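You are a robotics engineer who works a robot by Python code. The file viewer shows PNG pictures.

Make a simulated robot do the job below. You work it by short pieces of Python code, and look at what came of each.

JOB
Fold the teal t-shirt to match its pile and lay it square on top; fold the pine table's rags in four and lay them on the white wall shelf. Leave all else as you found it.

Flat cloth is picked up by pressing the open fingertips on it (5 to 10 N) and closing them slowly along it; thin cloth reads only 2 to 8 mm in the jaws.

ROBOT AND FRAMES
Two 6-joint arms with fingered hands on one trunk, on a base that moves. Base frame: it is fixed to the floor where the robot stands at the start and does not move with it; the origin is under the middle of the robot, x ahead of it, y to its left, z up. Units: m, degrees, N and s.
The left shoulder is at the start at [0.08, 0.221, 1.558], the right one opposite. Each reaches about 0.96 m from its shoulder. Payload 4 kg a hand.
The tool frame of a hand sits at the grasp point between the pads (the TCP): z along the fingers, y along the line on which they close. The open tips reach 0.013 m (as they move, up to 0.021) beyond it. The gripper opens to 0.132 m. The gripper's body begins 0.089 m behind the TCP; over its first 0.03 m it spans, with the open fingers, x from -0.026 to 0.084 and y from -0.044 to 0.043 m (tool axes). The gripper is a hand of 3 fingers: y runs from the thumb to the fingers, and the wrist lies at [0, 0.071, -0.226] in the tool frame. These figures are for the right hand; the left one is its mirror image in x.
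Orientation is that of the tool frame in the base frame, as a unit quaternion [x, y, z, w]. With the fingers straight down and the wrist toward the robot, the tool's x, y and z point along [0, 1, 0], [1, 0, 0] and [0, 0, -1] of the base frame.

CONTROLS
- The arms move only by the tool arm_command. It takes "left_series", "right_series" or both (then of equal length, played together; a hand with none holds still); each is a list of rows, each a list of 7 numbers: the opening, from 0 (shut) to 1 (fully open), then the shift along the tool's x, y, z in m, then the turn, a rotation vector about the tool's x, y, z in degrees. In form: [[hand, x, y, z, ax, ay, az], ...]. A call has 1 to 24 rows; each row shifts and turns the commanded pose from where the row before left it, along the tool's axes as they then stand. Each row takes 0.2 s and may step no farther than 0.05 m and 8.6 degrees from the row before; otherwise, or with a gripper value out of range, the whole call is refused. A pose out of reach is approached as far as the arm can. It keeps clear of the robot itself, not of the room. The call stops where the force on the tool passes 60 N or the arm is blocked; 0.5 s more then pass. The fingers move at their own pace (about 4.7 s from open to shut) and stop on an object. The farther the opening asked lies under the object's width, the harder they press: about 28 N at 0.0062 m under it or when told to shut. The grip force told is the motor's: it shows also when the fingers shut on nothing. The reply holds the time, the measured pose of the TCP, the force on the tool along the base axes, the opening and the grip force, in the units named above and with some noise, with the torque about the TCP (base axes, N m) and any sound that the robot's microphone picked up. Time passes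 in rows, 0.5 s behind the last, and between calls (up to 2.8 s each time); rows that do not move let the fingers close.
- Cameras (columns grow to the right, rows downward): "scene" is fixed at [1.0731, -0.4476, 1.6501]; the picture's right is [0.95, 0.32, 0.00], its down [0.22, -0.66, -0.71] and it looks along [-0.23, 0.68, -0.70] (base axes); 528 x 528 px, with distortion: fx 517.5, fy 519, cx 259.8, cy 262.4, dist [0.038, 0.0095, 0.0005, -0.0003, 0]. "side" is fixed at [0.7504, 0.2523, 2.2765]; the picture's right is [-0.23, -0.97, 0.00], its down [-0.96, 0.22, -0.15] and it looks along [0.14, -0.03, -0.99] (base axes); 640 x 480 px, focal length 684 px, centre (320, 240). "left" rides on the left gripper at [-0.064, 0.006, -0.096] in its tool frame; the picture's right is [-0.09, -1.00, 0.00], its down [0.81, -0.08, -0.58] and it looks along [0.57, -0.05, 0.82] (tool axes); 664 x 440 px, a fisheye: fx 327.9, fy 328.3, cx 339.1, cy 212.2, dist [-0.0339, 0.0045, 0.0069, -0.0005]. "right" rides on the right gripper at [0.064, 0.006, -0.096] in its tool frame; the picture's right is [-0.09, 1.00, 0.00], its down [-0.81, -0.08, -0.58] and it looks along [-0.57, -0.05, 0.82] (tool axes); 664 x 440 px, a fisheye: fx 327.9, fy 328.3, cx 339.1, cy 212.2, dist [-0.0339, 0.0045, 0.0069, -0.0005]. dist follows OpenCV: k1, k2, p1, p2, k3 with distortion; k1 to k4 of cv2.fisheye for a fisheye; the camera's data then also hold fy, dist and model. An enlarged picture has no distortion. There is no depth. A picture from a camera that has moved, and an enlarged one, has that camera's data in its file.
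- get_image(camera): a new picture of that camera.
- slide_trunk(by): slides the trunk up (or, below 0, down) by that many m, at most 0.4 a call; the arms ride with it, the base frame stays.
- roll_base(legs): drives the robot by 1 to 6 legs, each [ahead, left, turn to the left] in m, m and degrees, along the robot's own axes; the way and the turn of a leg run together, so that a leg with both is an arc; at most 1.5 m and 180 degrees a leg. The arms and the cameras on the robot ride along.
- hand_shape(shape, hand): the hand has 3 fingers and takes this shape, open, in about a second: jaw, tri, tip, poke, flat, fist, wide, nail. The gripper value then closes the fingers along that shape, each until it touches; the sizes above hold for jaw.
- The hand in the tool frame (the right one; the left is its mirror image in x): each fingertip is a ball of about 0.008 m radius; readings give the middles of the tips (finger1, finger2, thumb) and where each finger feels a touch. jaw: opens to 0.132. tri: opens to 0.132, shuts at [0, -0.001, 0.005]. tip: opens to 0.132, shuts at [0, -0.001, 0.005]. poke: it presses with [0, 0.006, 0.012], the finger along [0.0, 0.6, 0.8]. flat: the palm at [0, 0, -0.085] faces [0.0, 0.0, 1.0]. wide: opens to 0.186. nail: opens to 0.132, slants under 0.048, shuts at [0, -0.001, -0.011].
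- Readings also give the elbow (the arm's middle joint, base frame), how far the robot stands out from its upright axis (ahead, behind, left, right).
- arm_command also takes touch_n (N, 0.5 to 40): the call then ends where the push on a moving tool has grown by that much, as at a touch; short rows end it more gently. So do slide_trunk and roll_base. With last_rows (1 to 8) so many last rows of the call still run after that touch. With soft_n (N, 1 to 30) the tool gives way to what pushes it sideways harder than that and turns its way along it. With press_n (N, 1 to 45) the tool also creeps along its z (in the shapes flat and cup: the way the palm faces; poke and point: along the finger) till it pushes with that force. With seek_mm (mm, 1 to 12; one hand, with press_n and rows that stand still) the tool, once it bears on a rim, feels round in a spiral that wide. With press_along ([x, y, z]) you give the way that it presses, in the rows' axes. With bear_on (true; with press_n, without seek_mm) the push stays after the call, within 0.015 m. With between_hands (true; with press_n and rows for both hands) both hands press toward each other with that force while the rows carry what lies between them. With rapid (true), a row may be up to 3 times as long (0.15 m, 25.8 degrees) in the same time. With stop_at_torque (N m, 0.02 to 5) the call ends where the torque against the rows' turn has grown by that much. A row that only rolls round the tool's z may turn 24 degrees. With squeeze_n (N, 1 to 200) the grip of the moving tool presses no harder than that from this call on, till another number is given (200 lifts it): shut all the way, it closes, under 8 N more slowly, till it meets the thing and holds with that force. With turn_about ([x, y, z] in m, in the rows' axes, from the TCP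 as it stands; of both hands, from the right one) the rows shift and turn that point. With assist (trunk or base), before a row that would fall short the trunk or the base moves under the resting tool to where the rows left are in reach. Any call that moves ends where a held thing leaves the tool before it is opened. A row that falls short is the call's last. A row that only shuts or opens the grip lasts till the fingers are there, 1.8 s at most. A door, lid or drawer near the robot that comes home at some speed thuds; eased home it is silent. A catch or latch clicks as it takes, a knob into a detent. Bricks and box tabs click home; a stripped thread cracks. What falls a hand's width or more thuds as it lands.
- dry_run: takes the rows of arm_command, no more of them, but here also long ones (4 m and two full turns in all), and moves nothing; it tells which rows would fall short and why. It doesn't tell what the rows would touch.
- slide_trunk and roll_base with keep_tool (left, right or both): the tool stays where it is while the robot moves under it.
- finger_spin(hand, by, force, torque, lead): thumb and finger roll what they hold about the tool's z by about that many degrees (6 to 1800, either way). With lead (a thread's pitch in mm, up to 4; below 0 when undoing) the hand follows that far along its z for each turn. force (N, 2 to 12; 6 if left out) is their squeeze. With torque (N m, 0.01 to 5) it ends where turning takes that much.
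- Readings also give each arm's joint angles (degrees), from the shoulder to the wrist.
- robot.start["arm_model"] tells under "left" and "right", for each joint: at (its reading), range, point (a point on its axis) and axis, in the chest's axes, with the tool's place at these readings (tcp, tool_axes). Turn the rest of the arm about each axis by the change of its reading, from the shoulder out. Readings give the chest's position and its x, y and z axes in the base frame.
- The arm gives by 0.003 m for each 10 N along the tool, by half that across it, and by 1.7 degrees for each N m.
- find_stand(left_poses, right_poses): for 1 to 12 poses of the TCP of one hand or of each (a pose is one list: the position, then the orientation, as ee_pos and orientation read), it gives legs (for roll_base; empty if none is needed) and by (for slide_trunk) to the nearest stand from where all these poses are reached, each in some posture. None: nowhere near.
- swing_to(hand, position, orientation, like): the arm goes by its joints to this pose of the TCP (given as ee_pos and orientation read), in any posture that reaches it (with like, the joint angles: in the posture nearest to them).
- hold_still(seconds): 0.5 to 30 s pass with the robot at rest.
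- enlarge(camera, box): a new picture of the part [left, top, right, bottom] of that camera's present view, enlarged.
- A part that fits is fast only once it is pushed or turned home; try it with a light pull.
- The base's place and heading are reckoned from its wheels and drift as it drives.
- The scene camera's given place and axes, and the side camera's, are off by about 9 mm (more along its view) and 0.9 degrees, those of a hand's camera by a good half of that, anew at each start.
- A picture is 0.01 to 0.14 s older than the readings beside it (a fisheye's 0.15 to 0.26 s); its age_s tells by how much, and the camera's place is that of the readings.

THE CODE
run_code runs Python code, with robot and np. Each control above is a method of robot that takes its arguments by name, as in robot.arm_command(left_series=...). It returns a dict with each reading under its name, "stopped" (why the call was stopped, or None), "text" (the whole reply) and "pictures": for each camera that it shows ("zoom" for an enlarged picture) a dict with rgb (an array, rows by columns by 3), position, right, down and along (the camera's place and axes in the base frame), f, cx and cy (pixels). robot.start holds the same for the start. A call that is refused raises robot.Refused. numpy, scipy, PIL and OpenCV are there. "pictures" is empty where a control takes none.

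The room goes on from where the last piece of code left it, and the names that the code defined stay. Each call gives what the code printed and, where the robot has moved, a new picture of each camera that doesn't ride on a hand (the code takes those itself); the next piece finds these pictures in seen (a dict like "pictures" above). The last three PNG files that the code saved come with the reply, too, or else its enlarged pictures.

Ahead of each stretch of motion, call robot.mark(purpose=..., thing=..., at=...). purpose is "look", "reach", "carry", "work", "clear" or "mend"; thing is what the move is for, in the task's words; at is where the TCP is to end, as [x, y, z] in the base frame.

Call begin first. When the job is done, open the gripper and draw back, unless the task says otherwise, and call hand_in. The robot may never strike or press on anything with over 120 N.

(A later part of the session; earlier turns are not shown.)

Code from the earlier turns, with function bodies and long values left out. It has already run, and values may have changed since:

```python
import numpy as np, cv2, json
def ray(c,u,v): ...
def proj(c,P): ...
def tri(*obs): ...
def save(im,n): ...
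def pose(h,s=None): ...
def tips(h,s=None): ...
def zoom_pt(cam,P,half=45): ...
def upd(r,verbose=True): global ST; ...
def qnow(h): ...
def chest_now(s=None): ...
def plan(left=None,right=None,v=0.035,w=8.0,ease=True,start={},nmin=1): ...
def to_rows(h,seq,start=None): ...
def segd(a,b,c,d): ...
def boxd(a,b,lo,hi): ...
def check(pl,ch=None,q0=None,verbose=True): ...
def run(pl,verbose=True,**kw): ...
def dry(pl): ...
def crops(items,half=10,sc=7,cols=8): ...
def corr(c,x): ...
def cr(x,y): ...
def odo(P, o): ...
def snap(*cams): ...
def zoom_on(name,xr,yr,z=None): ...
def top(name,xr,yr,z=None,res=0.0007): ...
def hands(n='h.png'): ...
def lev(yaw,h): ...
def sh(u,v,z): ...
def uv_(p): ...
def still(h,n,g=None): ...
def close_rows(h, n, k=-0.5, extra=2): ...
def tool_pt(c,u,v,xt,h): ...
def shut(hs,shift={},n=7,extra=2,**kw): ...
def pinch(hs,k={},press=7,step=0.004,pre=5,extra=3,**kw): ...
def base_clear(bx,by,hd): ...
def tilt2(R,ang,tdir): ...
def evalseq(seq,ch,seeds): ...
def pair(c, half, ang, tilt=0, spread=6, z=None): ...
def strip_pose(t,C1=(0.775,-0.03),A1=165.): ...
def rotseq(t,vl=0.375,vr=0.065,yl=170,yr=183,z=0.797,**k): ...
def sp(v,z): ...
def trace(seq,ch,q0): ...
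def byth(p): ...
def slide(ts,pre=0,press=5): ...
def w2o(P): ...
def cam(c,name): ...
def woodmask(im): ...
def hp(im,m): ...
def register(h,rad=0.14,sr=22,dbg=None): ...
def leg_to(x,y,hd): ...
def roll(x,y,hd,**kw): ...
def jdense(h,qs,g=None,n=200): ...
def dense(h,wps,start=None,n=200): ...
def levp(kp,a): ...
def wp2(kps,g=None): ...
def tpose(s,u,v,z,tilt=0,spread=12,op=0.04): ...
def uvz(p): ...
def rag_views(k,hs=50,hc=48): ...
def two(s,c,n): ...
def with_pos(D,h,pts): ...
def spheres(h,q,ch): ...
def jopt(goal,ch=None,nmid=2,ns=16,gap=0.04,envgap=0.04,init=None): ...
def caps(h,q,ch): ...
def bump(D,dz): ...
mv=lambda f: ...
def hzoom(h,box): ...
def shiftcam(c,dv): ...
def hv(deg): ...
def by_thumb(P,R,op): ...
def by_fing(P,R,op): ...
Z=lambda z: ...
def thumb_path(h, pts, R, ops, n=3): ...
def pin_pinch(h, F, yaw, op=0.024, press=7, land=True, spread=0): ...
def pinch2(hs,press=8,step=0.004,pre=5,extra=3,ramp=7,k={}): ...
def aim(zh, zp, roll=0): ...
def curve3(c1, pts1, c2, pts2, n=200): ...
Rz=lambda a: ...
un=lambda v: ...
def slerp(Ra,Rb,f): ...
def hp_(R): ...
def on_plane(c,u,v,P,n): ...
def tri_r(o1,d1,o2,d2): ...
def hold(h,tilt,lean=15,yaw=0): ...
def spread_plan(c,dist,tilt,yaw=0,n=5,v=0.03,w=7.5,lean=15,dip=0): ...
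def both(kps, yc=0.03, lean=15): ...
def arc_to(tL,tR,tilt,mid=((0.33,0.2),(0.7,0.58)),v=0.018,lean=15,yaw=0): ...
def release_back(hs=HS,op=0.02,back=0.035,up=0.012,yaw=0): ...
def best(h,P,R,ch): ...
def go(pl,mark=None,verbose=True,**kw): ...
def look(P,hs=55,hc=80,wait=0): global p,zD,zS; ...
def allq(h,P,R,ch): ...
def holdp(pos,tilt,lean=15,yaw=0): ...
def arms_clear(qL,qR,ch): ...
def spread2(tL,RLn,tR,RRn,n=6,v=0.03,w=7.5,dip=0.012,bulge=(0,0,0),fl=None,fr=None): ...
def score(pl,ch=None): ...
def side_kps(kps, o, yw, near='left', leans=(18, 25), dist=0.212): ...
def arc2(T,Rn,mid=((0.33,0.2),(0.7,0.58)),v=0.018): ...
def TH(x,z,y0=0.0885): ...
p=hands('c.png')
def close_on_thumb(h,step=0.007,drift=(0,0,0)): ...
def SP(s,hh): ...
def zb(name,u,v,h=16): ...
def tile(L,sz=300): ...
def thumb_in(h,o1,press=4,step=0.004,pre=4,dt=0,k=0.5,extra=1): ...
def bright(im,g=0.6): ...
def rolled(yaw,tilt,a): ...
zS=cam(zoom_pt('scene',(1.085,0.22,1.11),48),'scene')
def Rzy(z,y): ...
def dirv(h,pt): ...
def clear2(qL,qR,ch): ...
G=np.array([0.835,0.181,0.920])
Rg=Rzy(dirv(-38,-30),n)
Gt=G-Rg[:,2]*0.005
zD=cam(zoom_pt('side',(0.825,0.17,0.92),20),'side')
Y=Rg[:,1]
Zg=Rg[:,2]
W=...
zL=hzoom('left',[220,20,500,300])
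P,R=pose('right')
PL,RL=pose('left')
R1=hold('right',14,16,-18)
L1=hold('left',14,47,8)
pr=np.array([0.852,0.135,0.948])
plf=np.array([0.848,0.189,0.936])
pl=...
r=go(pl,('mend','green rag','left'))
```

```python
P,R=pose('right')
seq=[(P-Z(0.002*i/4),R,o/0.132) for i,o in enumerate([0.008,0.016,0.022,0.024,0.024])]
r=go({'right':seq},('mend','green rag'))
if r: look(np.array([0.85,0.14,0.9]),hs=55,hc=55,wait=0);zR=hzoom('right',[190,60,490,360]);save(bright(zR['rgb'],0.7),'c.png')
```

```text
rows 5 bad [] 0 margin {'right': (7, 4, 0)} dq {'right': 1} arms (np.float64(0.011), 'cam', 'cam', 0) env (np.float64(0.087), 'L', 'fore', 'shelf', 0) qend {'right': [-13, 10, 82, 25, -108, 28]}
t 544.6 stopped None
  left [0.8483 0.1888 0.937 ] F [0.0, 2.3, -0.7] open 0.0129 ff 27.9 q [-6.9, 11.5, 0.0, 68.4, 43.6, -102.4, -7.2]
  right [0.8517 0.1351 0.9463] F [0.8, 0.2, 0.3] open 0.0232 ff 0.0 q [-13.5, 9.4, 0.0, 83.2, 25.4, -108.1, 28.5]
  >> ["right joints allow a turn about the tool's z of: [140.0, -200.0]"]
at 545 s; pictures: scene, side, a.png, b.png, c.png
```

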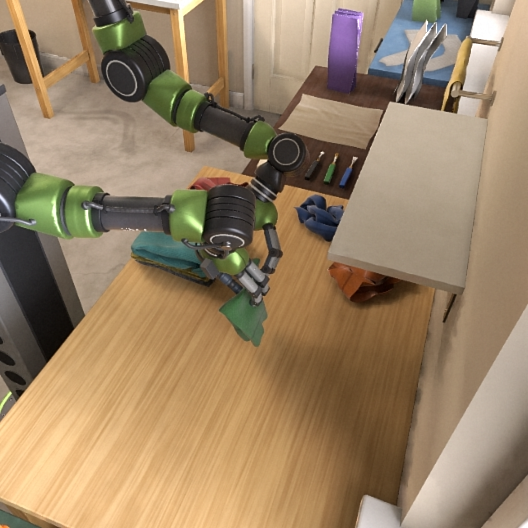

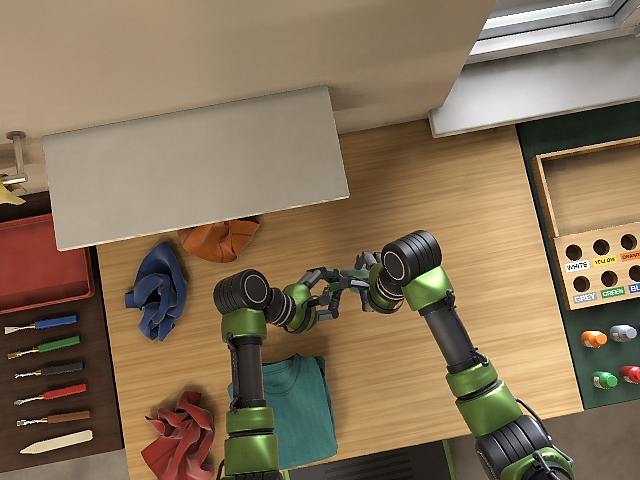

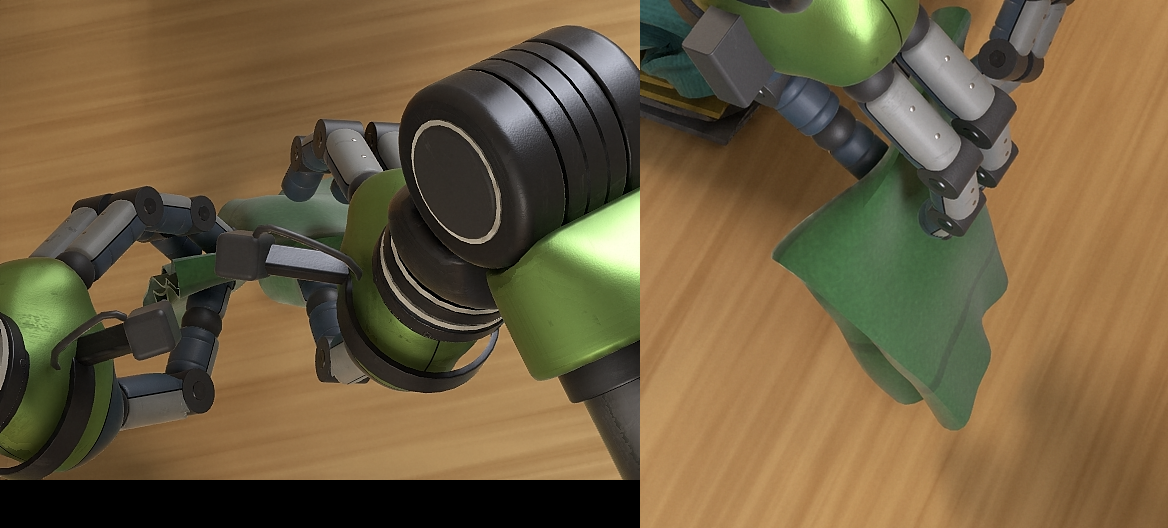

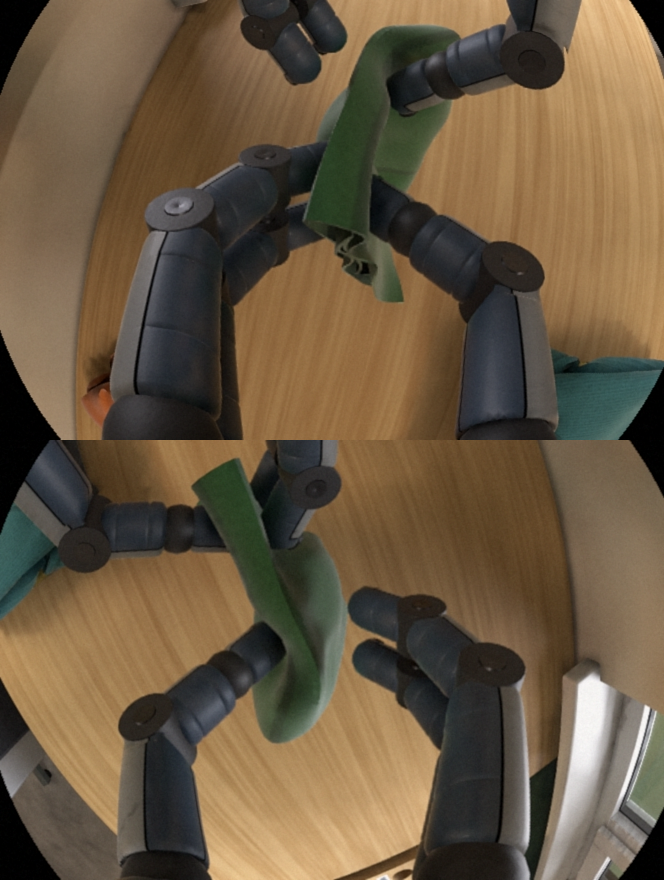

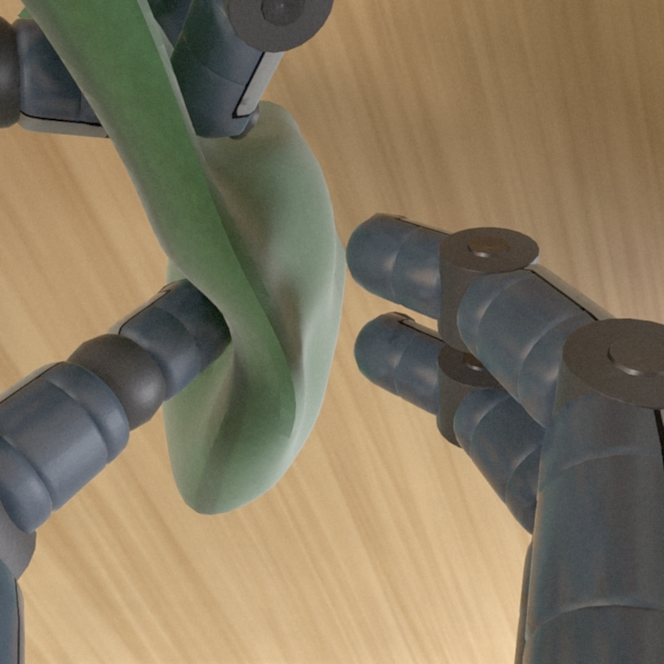

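```python
print(tri((zS,133,257),(zR,205,513),(p['left'],457,33)))
Cc=curve3(zS,[(150,232),(185,205),(215,185),(245,160)],zR,[(205,513),(240,480),(265,440),(275,400),(262,350),(240,300),(200,230)])
Cc=curve3(zS,[(150,232),(185,205),(215,185),(245,160)],p['left'],[(457,33),(430,27),(400,27),(380,33),(368,60),(365,100),(350,160)])
Cc=curve3(zS,[(160,280),(200,318),(240,360)],zR,[(205,513),(250,500),(290,460),(320,410),(338,330),(345,250)])
print(tips('right'),tips('left'))
```

```text
(array([0.8142, 0.0929, 0.9287]), [0.0007, 0.0007, 0.0011])
(150, 232) [213. 505.] [0.8197 0.0992 0.9385] 0.0001
(185, 205) [244. 474.] [0.8307 0.1086 0.948 ] 0.0
(215, 185) [267. 433.] [0.8394 0.1175 0.9531] 0.0
(245, 160) [263. 353.] [0.8456 0.1331 0.953 ] 0.0
(150, 232) [447.  31.] [0.819  0.1007 0.9365] 0.0001
(185, 205) [423.  27.] [0.83   0.1101 0.9461] 0.0
(215, 185) [400.  27.] [0.8391 0.118  0.9525] 0.0001
(245, 160) [376.  41.] [0.8466 0.1306 0.9561] 0.0
(160, 280) [257. 493.] [0.8275 0.0887 0.9253] 0.0
(200, 318) [303. 438.] [0.8434 0.0881 0.9095] 0.0
(240, 360) [328. 376.] [0.8582 0.0911 0.8858] 0.0
[[0.8752 0.1423 0.9484]
 [0.8683 0.1192 0.943 ]
 [0.8341 0.1416 0.9377]] [[0.8562 0.1798 0.9452]
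 [0.858  0.1961 0.9289]
 [0.8408 0.1883 0.9351]]
at 545 s; pictures: none, as the robot has not moved
```

```python
R2=hold('right',20,28,-25);op=0.03
P,R=pose('right')
W=[((0.833,0.127,0.934),slerp(R,R2,0.5)),((0.831,0.110,0.930),R2)]
pl=plan(right=[(by_thumb(t,Rr_,op),Rr_,op) for t,Rr_ in W],v=0.008,w=4)
r=go(pl,('reach','green rag'))
if r: look(np.array([0.85,0.12,0.9]),hs=55,hc=55,wait=0);zR=hzoom('right',[190,60,490,360]);save(bright(zR['rgb'],0.7),'c.png')
```

```text
rows 6 bad [] 0 margin {'right': (8, 4, 0)} dq {'right': 2} arms (np.float64(0.014), 'cam', 'cam', 0) env (np.float64(0.087), 'L', 'fore', 'shelf', 0) qend {'right': [-5, 2, 89, 30, -99, 18]}
t 546.5 stopped None
  left [0.8482 0.1886 0.9371] F [-0.1, 2.7, -1.0] open 0.0129 ff 28.5 q [-6.9, 11.5, 0.0, 68.3, 43.6, -102.4, -7.2]
  right [0.8495 0.0991 0.9416] F [1.4, 1.3, -0.6] open 0.0285 ff 0.0 q [-5.1, 1.2, 0.0, 89.5, 30.4, -99.1, 17.9]
  >> ["right joints allow a turn about the tool's z of: [140.0, -190.0]"]
at 547 s; pictures: scene, side, a.png, b.png, c.png
```

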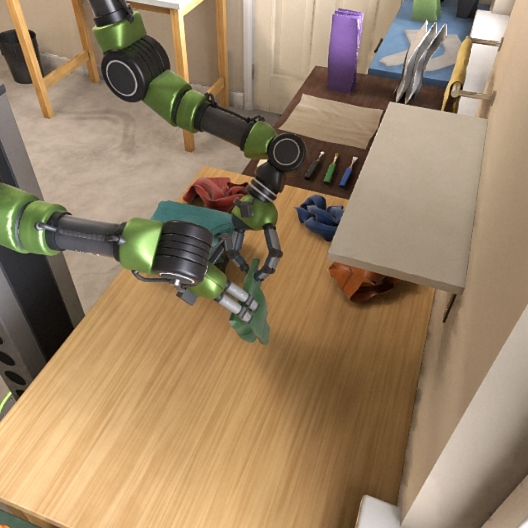

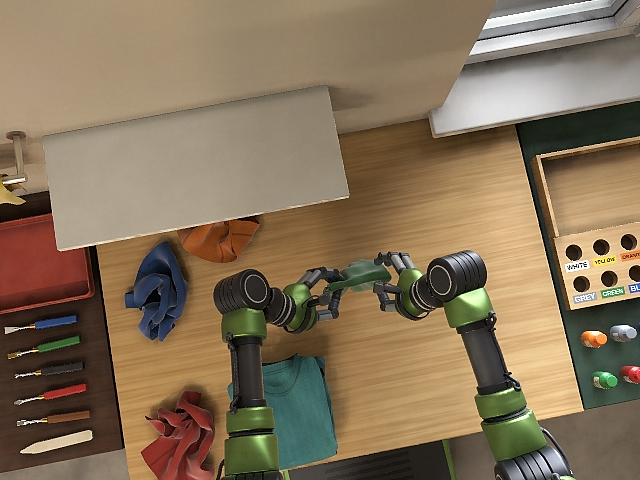

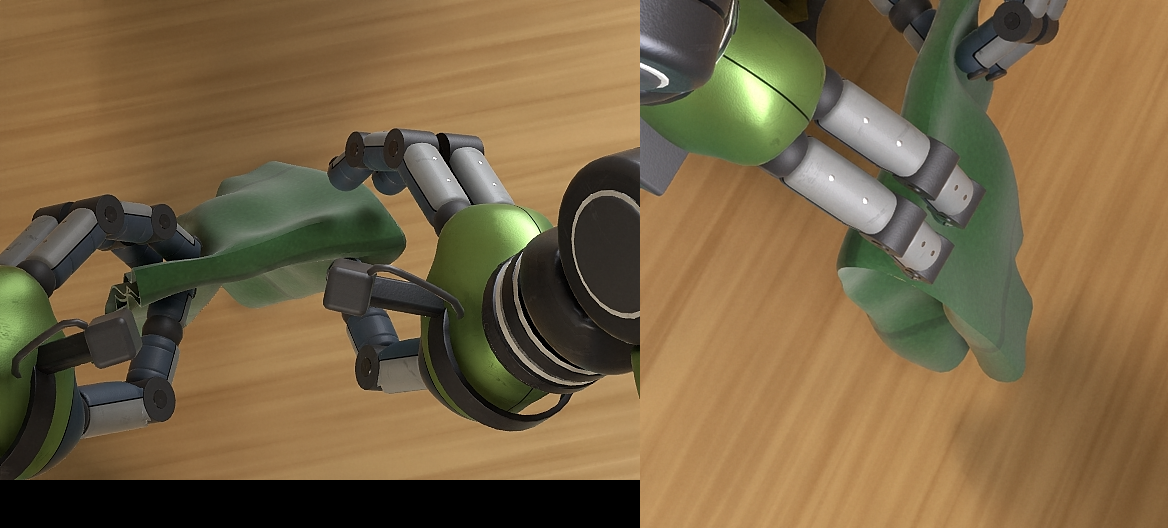

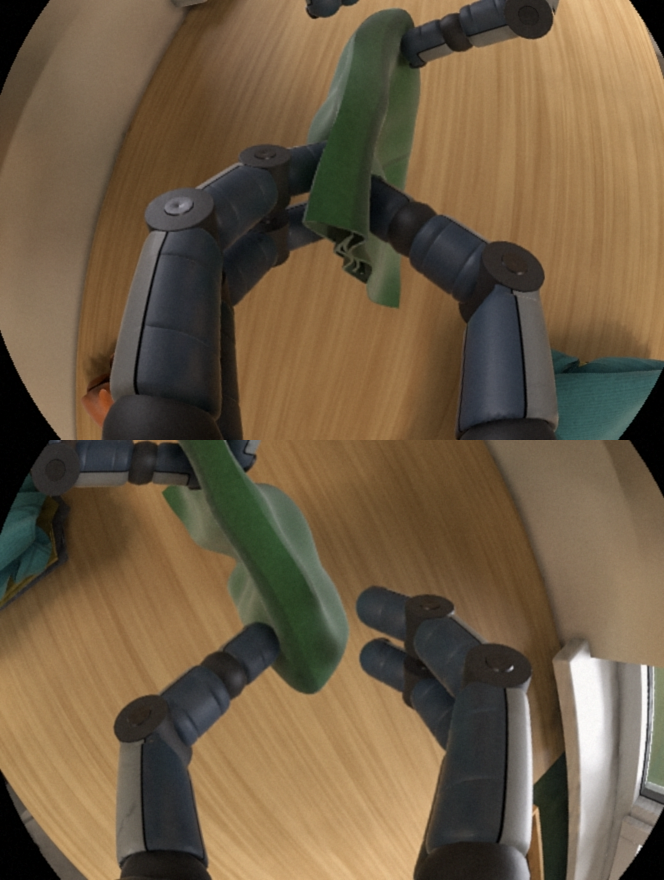

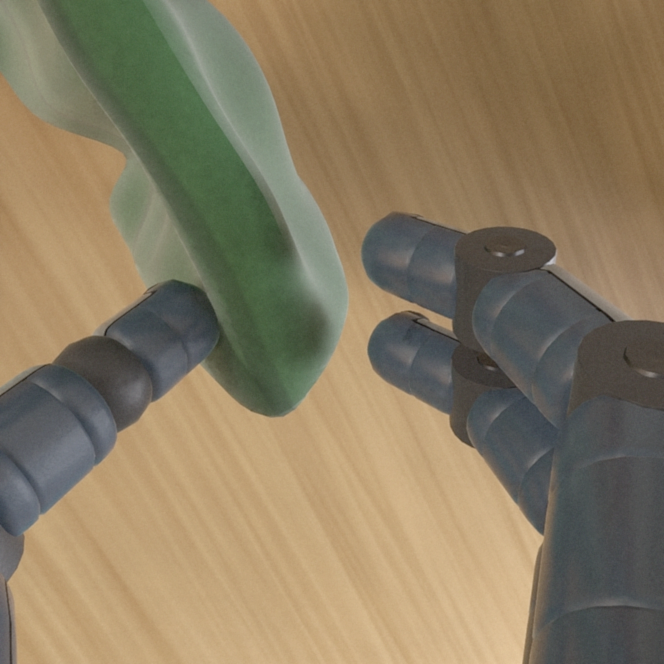

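```python
print(tri((zD,406,240),(zR,280,415)),tri((zS,838-640,268),(zR,280,415)))
P,R=pose('right')
robot.mark(purpose='reach',thing='green rag',at=np.round(P,3).tolist())
r=shut(['right'],{'right':-R[:,1]*0.003+np.array([0,-0.001,-0.003])},n=6)
look(np.array([0.85,0.14,0.9]),hs=55,hc=55,wait=0)
print(np.linalg.norm(tips('left')[2]-tips('right')[2]),tips('left'),tips('right'))
```

```text
(array([0.8411, 0.0811, 0.9364]), [0.0008, 0.0008]) (array([0.8411, 0.0782, 0.9277]), [0.0001, 0.0001])
t 549.2 stopped stopped in row 6 (right hand): the held thing left the tool; the commanded pose is now the measured one
  left [0.8482 0.1886 0.937 ] F [0.1, 2.5, -0.6] open 0.0129 ff 28.3 q [-6.9, 11.5, 0.0, 68.3, 43.6, -102.4, -7.2]
  right [0.8475 0.0989 0.937 ] F [0.7, 0.9, -0.5] open 0.0008 ff 0.0 q [-5.1, 1.0, 0.0, 89.0, 30.3, -98.5, 17.6]
right [[0.012, 0.0053, 0.0044], [-0.0124, 0.0048, 0.0033], [0.0, -0.0013, 0.0008]]
0.08869498259901411 [[0.8561 0.1796 0.9452]
 [0.8579 0.1959 0.9289]
 [0.8407 0.1881 0.9351]] [[0.8568 0.1086 0.9404]
 [0.8504 0.0872 0.9304]
 [0.8468 0.0997 0.9359]]
at 551 s; pictures: scene, side, a.png, b.png
```

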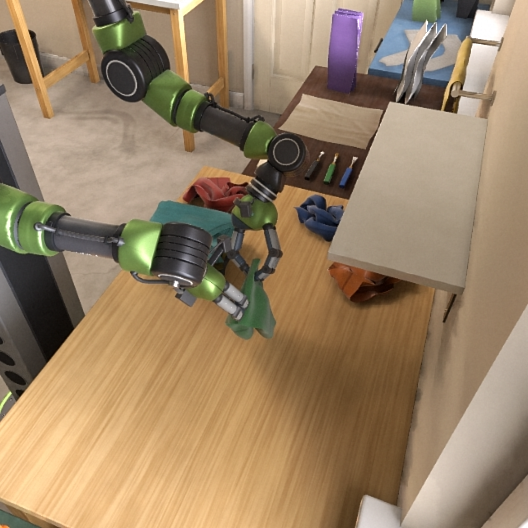

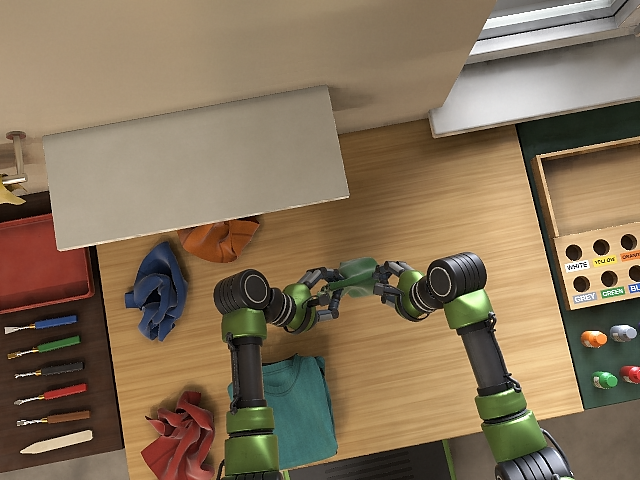

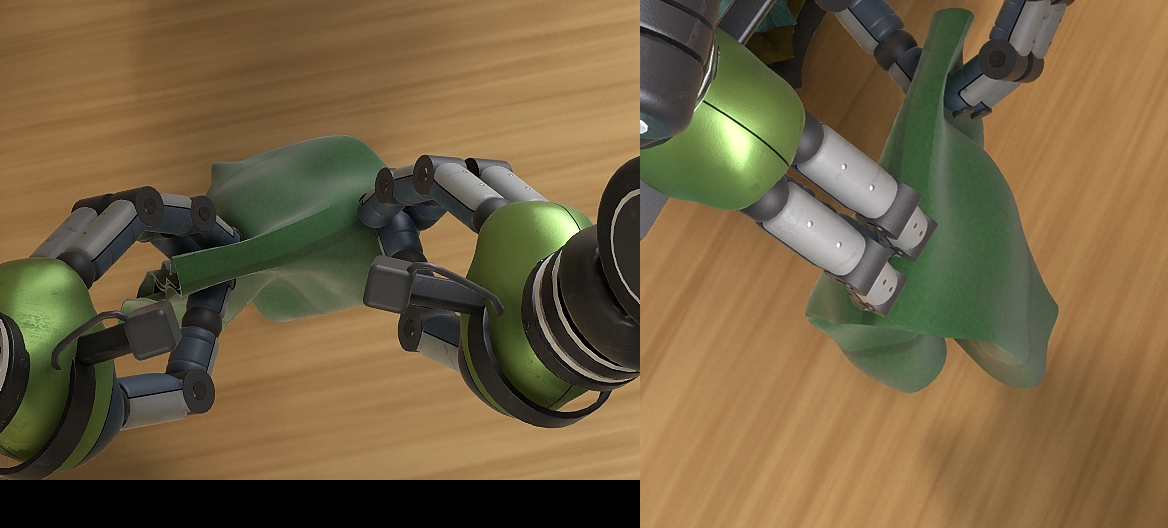

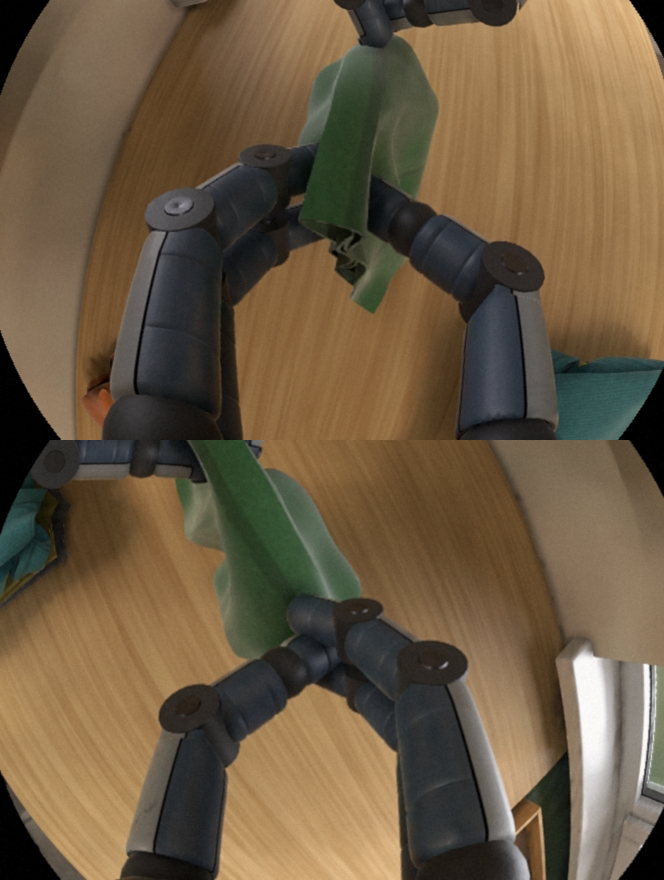

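```python
P,R=pose('right')
seq=[(P+np.array([-0.003,0,0.0])*i,R,o/0.132) for i,o in enumerate([0.008,0.016,0.024,0.032,0.04,0.044])]
r=go({'right':seq},('mend','green rag'))
if r: look(np.array([0.84,0.13,0.9]),hs=55,hc=55,wait=0);zR=hzoom('right',[190,60,490,360]);save(bright(zR['rgb'],0.7),'c.png')
```

```text
rows 6 bad [] 0 margin {'right': (16, 4, 0)} dq {'right': 1} arms (np.float64(0.053), 'fing', 'fing', 0) env (np.float64(0.087), 'L', 'fore', 'shelf', 0) qend {'right': [-5, -1, 91, 30, -99, 18]}
t 555.7 stopped None
  left [0.8482 0.1886 0.937 ] F [0.1, 2.5, -0.9] open 0.0129 ff 28.0 q [-6.9, 11.5, 0.0, 68.3, 43.6, -102.4, -7.2]
  right [0.8323 0.0991 0.9372] F [1.4, 1.0, -0.5] open 0.0441 ff 0.1 q [-5.4, -1.3, 0.0, 91.6, 30.3, -98.6, 18.0]
  >> ["right joints allow a turn about the tool's z of: [140.0, -190.0]"]
at 557 s; pictures: scene, side, a.png, b.png, c.png
```

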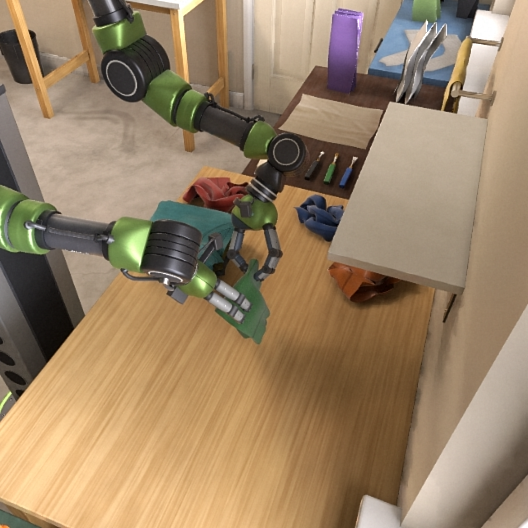

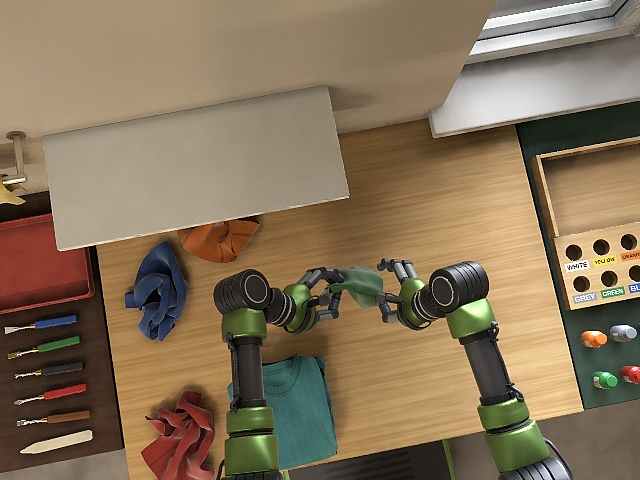

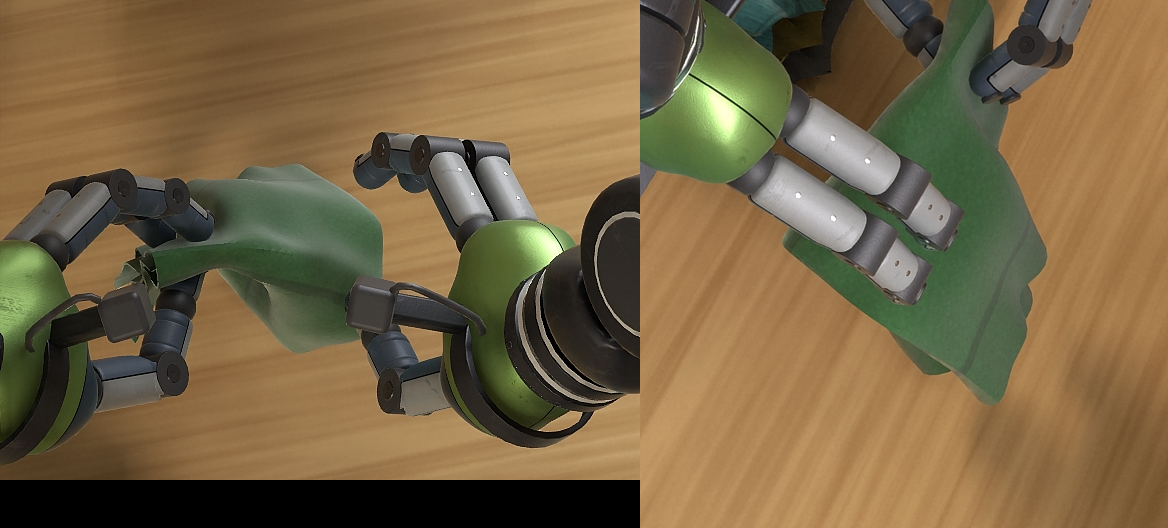

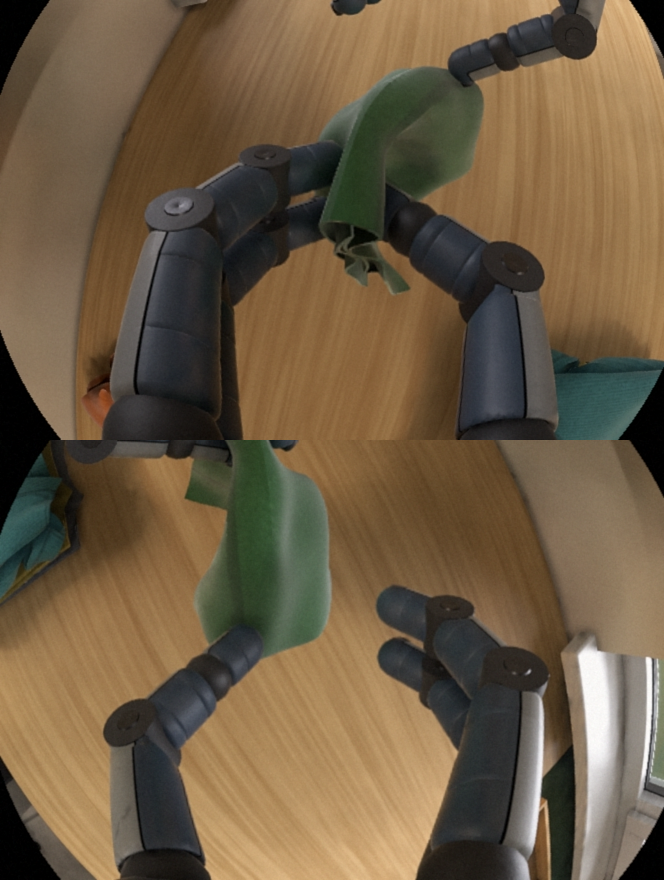

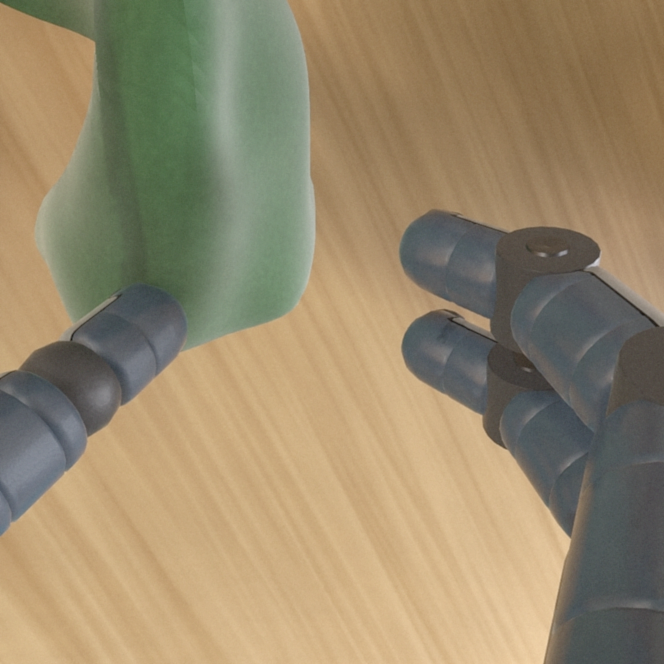

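```python
zL=hzoom('left',[300,20,520,240]);save(bright(zL['rgb'],0.7),'a.png')
zS=cam(zoom_pt('scene',(0.835,0.12,0.89),38),'scene');save(bright(zS['rgb'],0.7),'b.png')
zD=cam(zoom_pt('side',(0.835,0.14,0.9),36),'side');save(bright(zD['rgb'],0.7),'c.png')
print(tips('right'))
```

```text
[[0.8623 0.0993 0.9479]
 [0.8571 0.078  0.9382]
 [0.808  0.1125 0.9228]]
at 557 s; pictures: a.png, b.png, c.png
```

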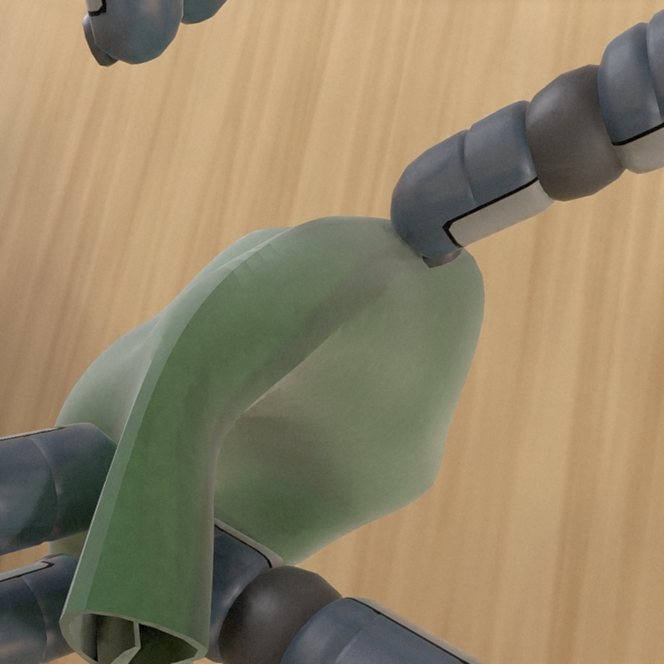

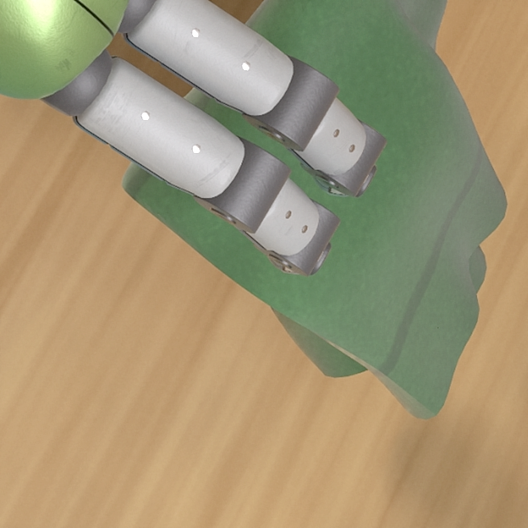

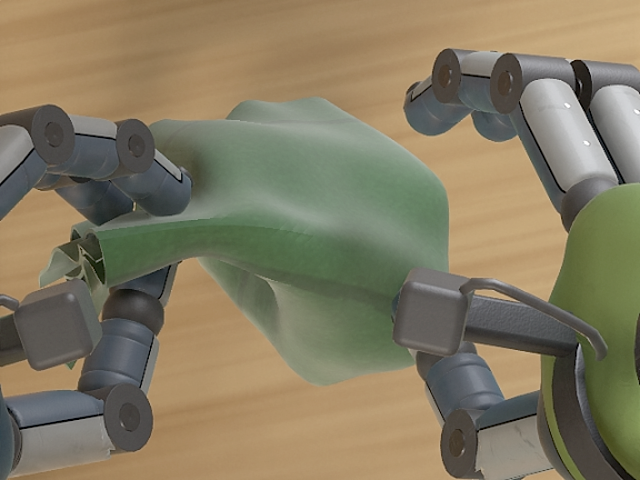

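```python
print('corner');curve3(zS,[(122,186)],zL,[(400,222),(440,240),(470,255),(484,290),(480,330)])
for d in np.arange(0.90,0.99,0.01):
    o,dd=ray(zS,122,186);X=o+dd*d;print(np.round(X,3),proj(zR,X).round(),proj(zD,X).round(),proj(zL,X).round())
print('edge');curve3(zS,[(200,255),(270,305),(330,345),(425,418)],zR,[(150,362),(185,350),(240,330),(290,313),(312,260),(314,190)])
print('edge D');curve3(zS,[(200,255),(270,305),(330,345),(425,418)],zD,[(448,300),(448,200),(435,170),(380,130),(320,98)])
print('low half');print(tri((zS,330,376),(zD,322,385)),tri((zR,36,235),(zD,322,385)),tri((zL,434,487),(zD,322,385)))
print('crease');curve3(zD,[(250,240),(300,255),(350,280),(390,300)],zR,[(165,0),(160,100),(150,200),(145,290)])
```

```text
corner
(122, 186) [467. 254.] [0.7996 0.1072 0.9057] 0.0
[0.821 0.062 0.967] [[377. 560.]] [[597. 219.]] [[ 458. -316.]]
[0.819 0.068 0.959] [[332. 524.]] [[577. 235.]] [[ 459. -218.]]
[0.816 0.074 0.951] [[292. 491.]] [[556. 251.]] [[ 461. -130.]]
[0.813 0.079 0.943] [[255. 462.]] [[536. 266.]] [[462. -50.]]
[0.81  0.085 0.936] [[221. 435.]] [[517. 282.]] [[463.  23.]]
[0.808 0.091 0.928] [[191. 411.]] [[497. 297.]] [[464.  90.]]
[0.805 0.096 0.92 ] [[163. 388.]] [[478. 312.]] [[465. 151.]]
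[0.802 0.102 0.912] [[137. 367.]] [[459. 327.]] [[466. 207.]]
[0.799 0.108 0.905] [[113. 348.]] [[440. 342.]] [[467. 260.]]
edge
(200, 255) [236. 331.] [0.8264 0.0958 0.9007] 0.0001
(270, 305) [297. 296.] [0.8468 0.094  0.89  ] 0.0001
(330, 345) [312. 254.] [0.8615 0.1    0.8711] 0.0001
(425, 418) [314. 194.] [0.8843 0.1144 0.8289] 0.0001
edge D
(200, 255) [448. 251.] [0.8253 0.0984 0.8972] 0.0001
(270, 305) [441. 183.] [0.8465 0.0948 0.8888] 0.0001
(330, 345) [404. 147.] [0.861  0.1012 0.8694] 0.0001
(425, 418) [327. 102.] [0.8836 0.1169 0.8253] 0.0
low half
(array([0.8197, 0.1439, 0.7808]), [0.0234, 0.0234]) (array([0.7953, 0.1421, 0.8671]), [0.0001, 0.0001]) (array([0.7946, 0.1429, 0.8707]), [0.0008, 0.0008])
crease
(250, 240) [162.  64.] [0.8408 0.1567 0.911 ] 0.0
(300, 255) [159. 112.] [0.8321 0.1446 0.9294] 0.0
(350, 280) [150. 207.] [0.8223 0.1309 0.9177] 0.0
(390, 300) [146. 272.] [0.8147 0.1193 0.9019] 0.0001
at 557 s; pictures: none, as the robot has not moved
```

```python
R3=Rzy((0.8,0.42,-0.45),(0.55,-0.75,0.36));G3=np.array([0.821,0.123,0.896]);z3=R3[:,2];y3=R3[:,1]
P,R=pose('right')
W=[(np.array([0.808,0.1,0.935]),slerp(R,R3,0.5),0.056),(G3-z3*0.04,R3,0.064),(G3-z3*0.02,R3,0.064),(G3,R3,0.06)]
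pl=plan(right=W,v=0.012,w=6)
for a,b,o in W: print(np.round(a+b@np.array([0,-o/2-0.009,0.004]),3),np.round(a+b@np.array([0,o/2+0.009,0.004]),3))
r=go(pl,('reach','green rag'))
if r: look(np.array([0.83,0.13,0.89]),hs=50,hc=50,wait=0);zR=hzoom('right',[190,60,490,360]);save(bright(zR['rgb'],0.7),'c.png')
```

```text
[0.784 0.123 0.919] [0.838 0.08  0.946]
[0.769 0.138 0.898] [0.816 0.078 0.926]
[0.784 0.147 0.889] [0.832 0.086 0.917]
[0.802 0.153 0.881] [0.847 0.096 0.908]
rows 11 bad [] 0 margin {'right': (18, 4, 0)} dq {'right': 6} arms (np.float64(0.041), 'fing', 'fing', 10) env (np.float64(0.087), 'L', 'fore', 'shelf', 0) qend {'right': [-2, -11, 78, 62, -63, -8]}
t 559.5 stopped None
  left [0.8482 0.1886 0.9371] F [-0.1, 2.3, -0.6] open 0.0129 ff 28.1 q [-6.9, 11.6, 0.0, 68.2, 43.5, -102.4, -7.3]
  right [0.8215 0.1229 0.896 ] F [1.2, 1.1, -2.5] open 0.0597 ff 0.1 q [-1.6, -11.1, 0.0, 78.8, 62.0, -63.4, -8.4]
  >> ["right joints allow a turn about the tool's z of: [110.0, -220.0]"]
at 560 s; pictures: scene, side, a.png, b.png, c.png
```

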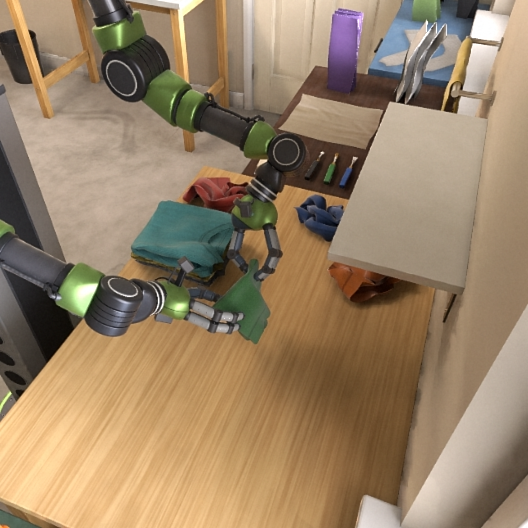

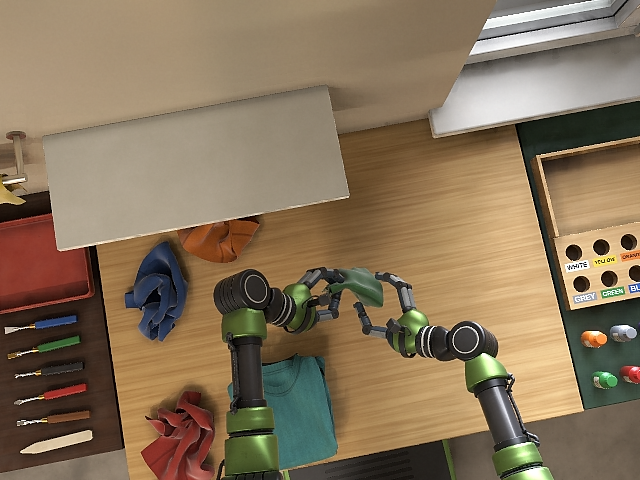

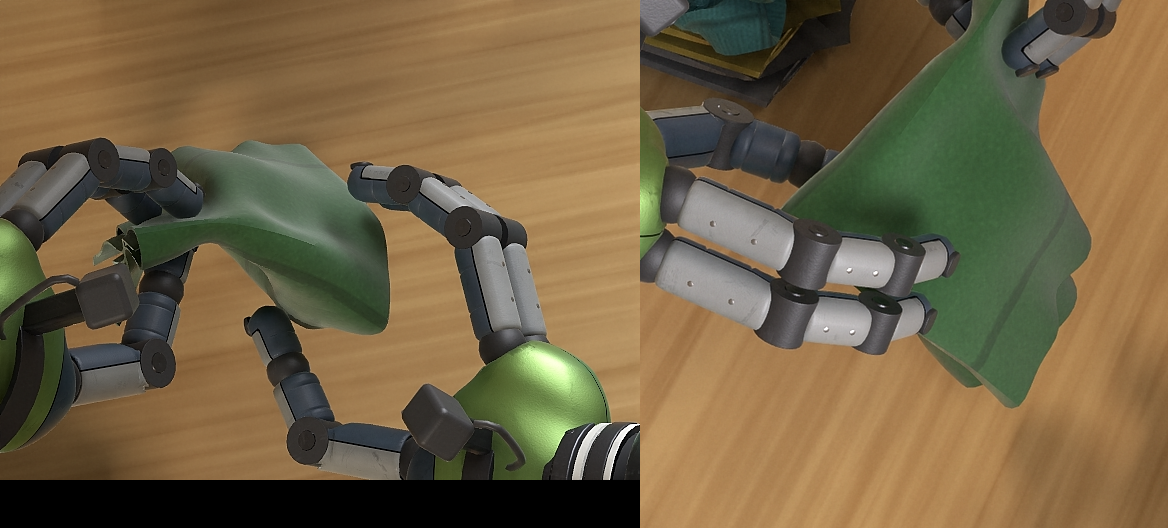

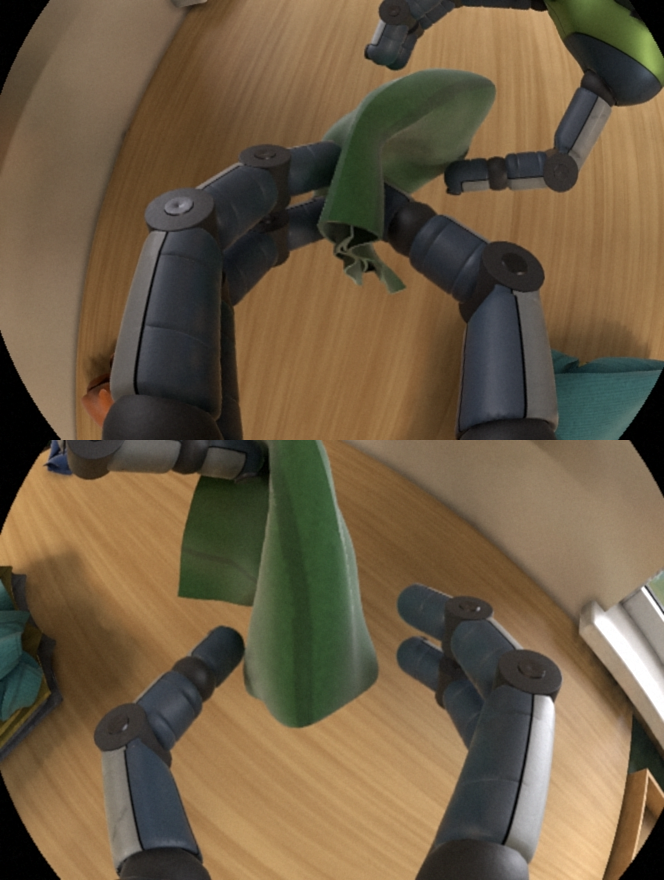

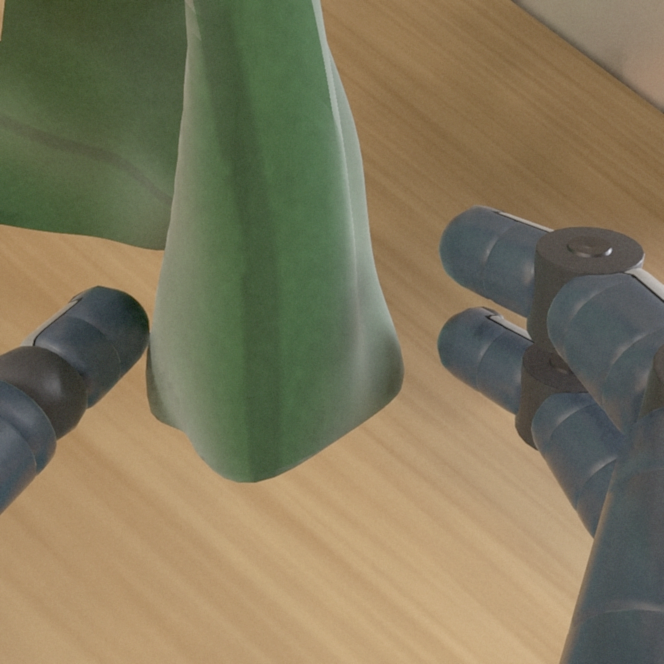

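```python
robot.mark(purpose='reach',thing='green rag',at=[0.826,0.127,0.9])
r=shut(['right'],{'right':np.array([0.006,0.004,0.004])},n=10)
look(np.array([0.84,0.14,0.89]),hs=55,hc=55,wait=0)
print(np.linalg.norm(tips('left')[2]-tips('right')[2]),tips('left'),tips('right'))
```

```text
t 563.3 stopped None
  left [0.8482 0.1886 0.9371] F [-0.3, 2.7, -0.5] open 0.0129 ff 27.8 q [-6.8, 11.6, 0.0, 68.2, 43.6, -102.4, -7.3]
  right [0.8274 0.1266 0.8996] F [1.4, 1.3, -1.6] open 0.0141 ff 28.0 q [-2.4, -10.5, 0.0, 79.0, 61.7, -63.1, -7.2]
right [[0.0121, 0.0087, 0.0029], [-0.0121, 0.0103, 0.0028], [-0.0006, -0.0072, -0.0017]]
0.07118385946506126 [[0.8561 0.1796 0.9453]
 [0.8579 0.1959 0.929 ]
 [0.8407 0.1881 0.9352]] [[0.837  0.1278 0.9113]
 [0.8333 0.1138 0.8918]
 [0.8218 0.1309 0.8974]]
at 565 s; pictures: scene, side, a.png, b.png
```

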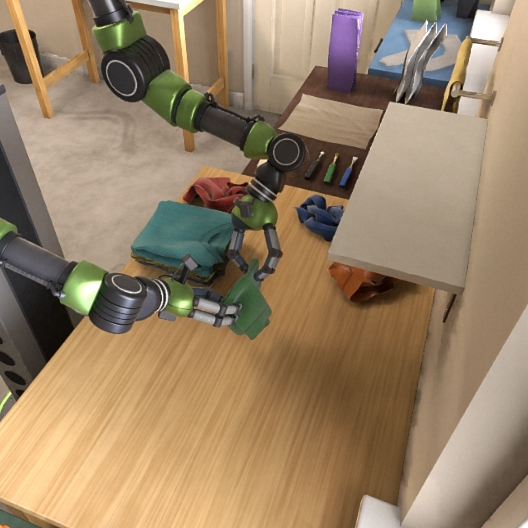

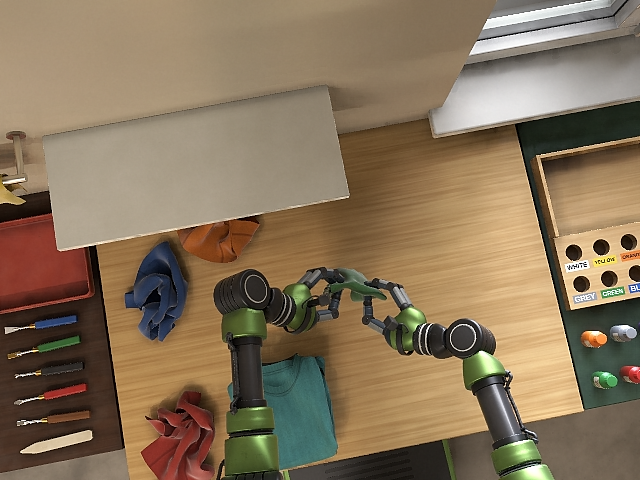

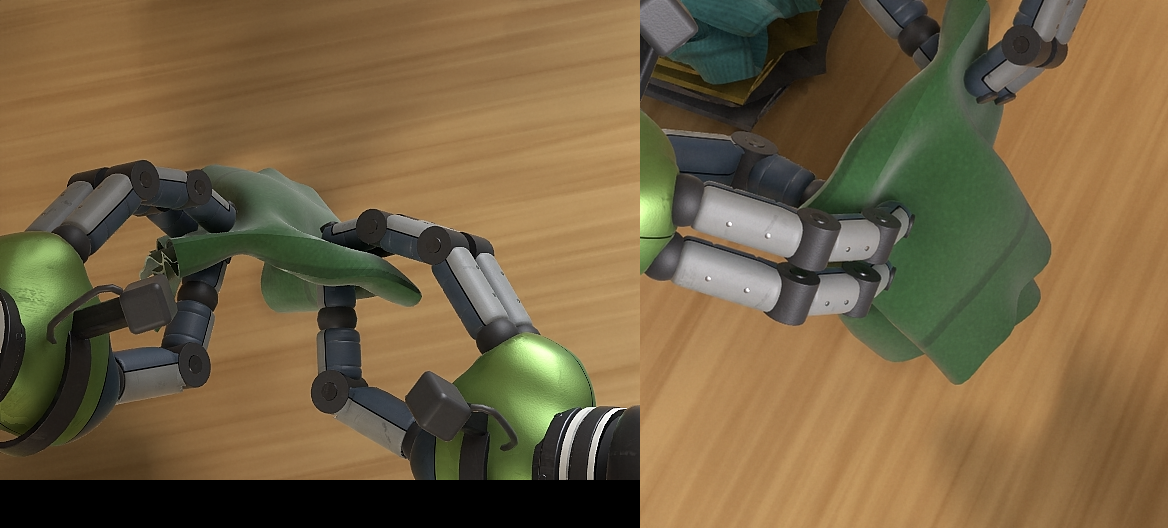

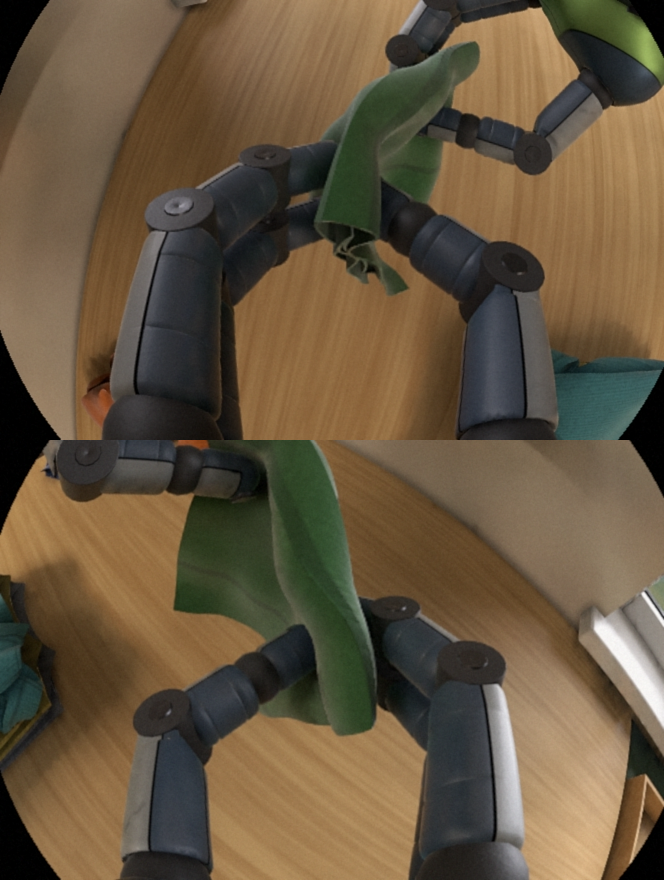

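```python
def pair(c,t,d=0.073,lr=30,ll=42,yaw=0,g=0):
    c=np.array(c,float);u=hv(yaw+90)*d/2
    return (c+u,hold('left',t,ll,yaw),g),(c-u,hold('right',t,lr,yaw),g)
def pplan(W,**kw): return plan(left=[w[0] for w in W],right=[w[1] for w in W],**kw)
W=[pair((0.845,0.155,0.965),30,d=0.072),pair((0.865,0.175,1.07),44),pair((0.895,0.2,1.17),58),pair((0.97,0.222,1.225),60),pair((1.07,0.225,1.225),52,yaw=-2)]
pl=pplan(W,v=0.03,w=6)
print([round(float(np.linalg.norm(a[0]-b[0])),3) for a,b in zip(pl['left'],pl['right'])])
r=go(pl,('carry','green rag','right'))
if r: look(np.array([1.08,0.225,1.17]),hs=65,hc=62,wait=0)
```

```text
[0.075, 0.074, 0.073, 0.072, 0.072, 0.072, 0.072, 0.072, 0.072, 0.073, 0.073, 0.073, 0.073, 0.073, 0.073, 0.073, 0.073, 0.073, 0.073, 0.073, 0.073, 0.073, 0.073, 0.073]
rows 24 bad [] 0 margin {'left': (5, 4, 20), 'right': (9, 4, 18)} dq {'left': 8, 'right': 7} arms (np.float64(0.034), 'fing', 'fing', 0) env (np.float64(0.085), 'L', 'fore', 'shelf', 0) qend {'left': [1, 35, 79, 33, -109, -21], 'right': [-12, 33, 86, 21, -105, 0]}
t 570.0 stopped None
  left [1.0713 0.262  1.2248] F [0.5, 2.7, -0.9] open 0.0129 ff 27.7 q [0.6, 34.0, 0.0, 81.7, 33.2, -109.6, -20.3]
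  right [1.0685 0.191  1.225 ] F [1.4, 1.7, -1.9] open 0.0118 ff 28.3 q [-12.1, 32.1, 0.0, 88.2, 20.6, -105.9, 0.2]
  >> ["left joints allow a turn about the tool's z of: [150.0, -200.0]", "right joints allow a turn about the tool's z of: [170.0, -160.0]"]
at 570 s; pictures: scene, side, a.png, b.png
```

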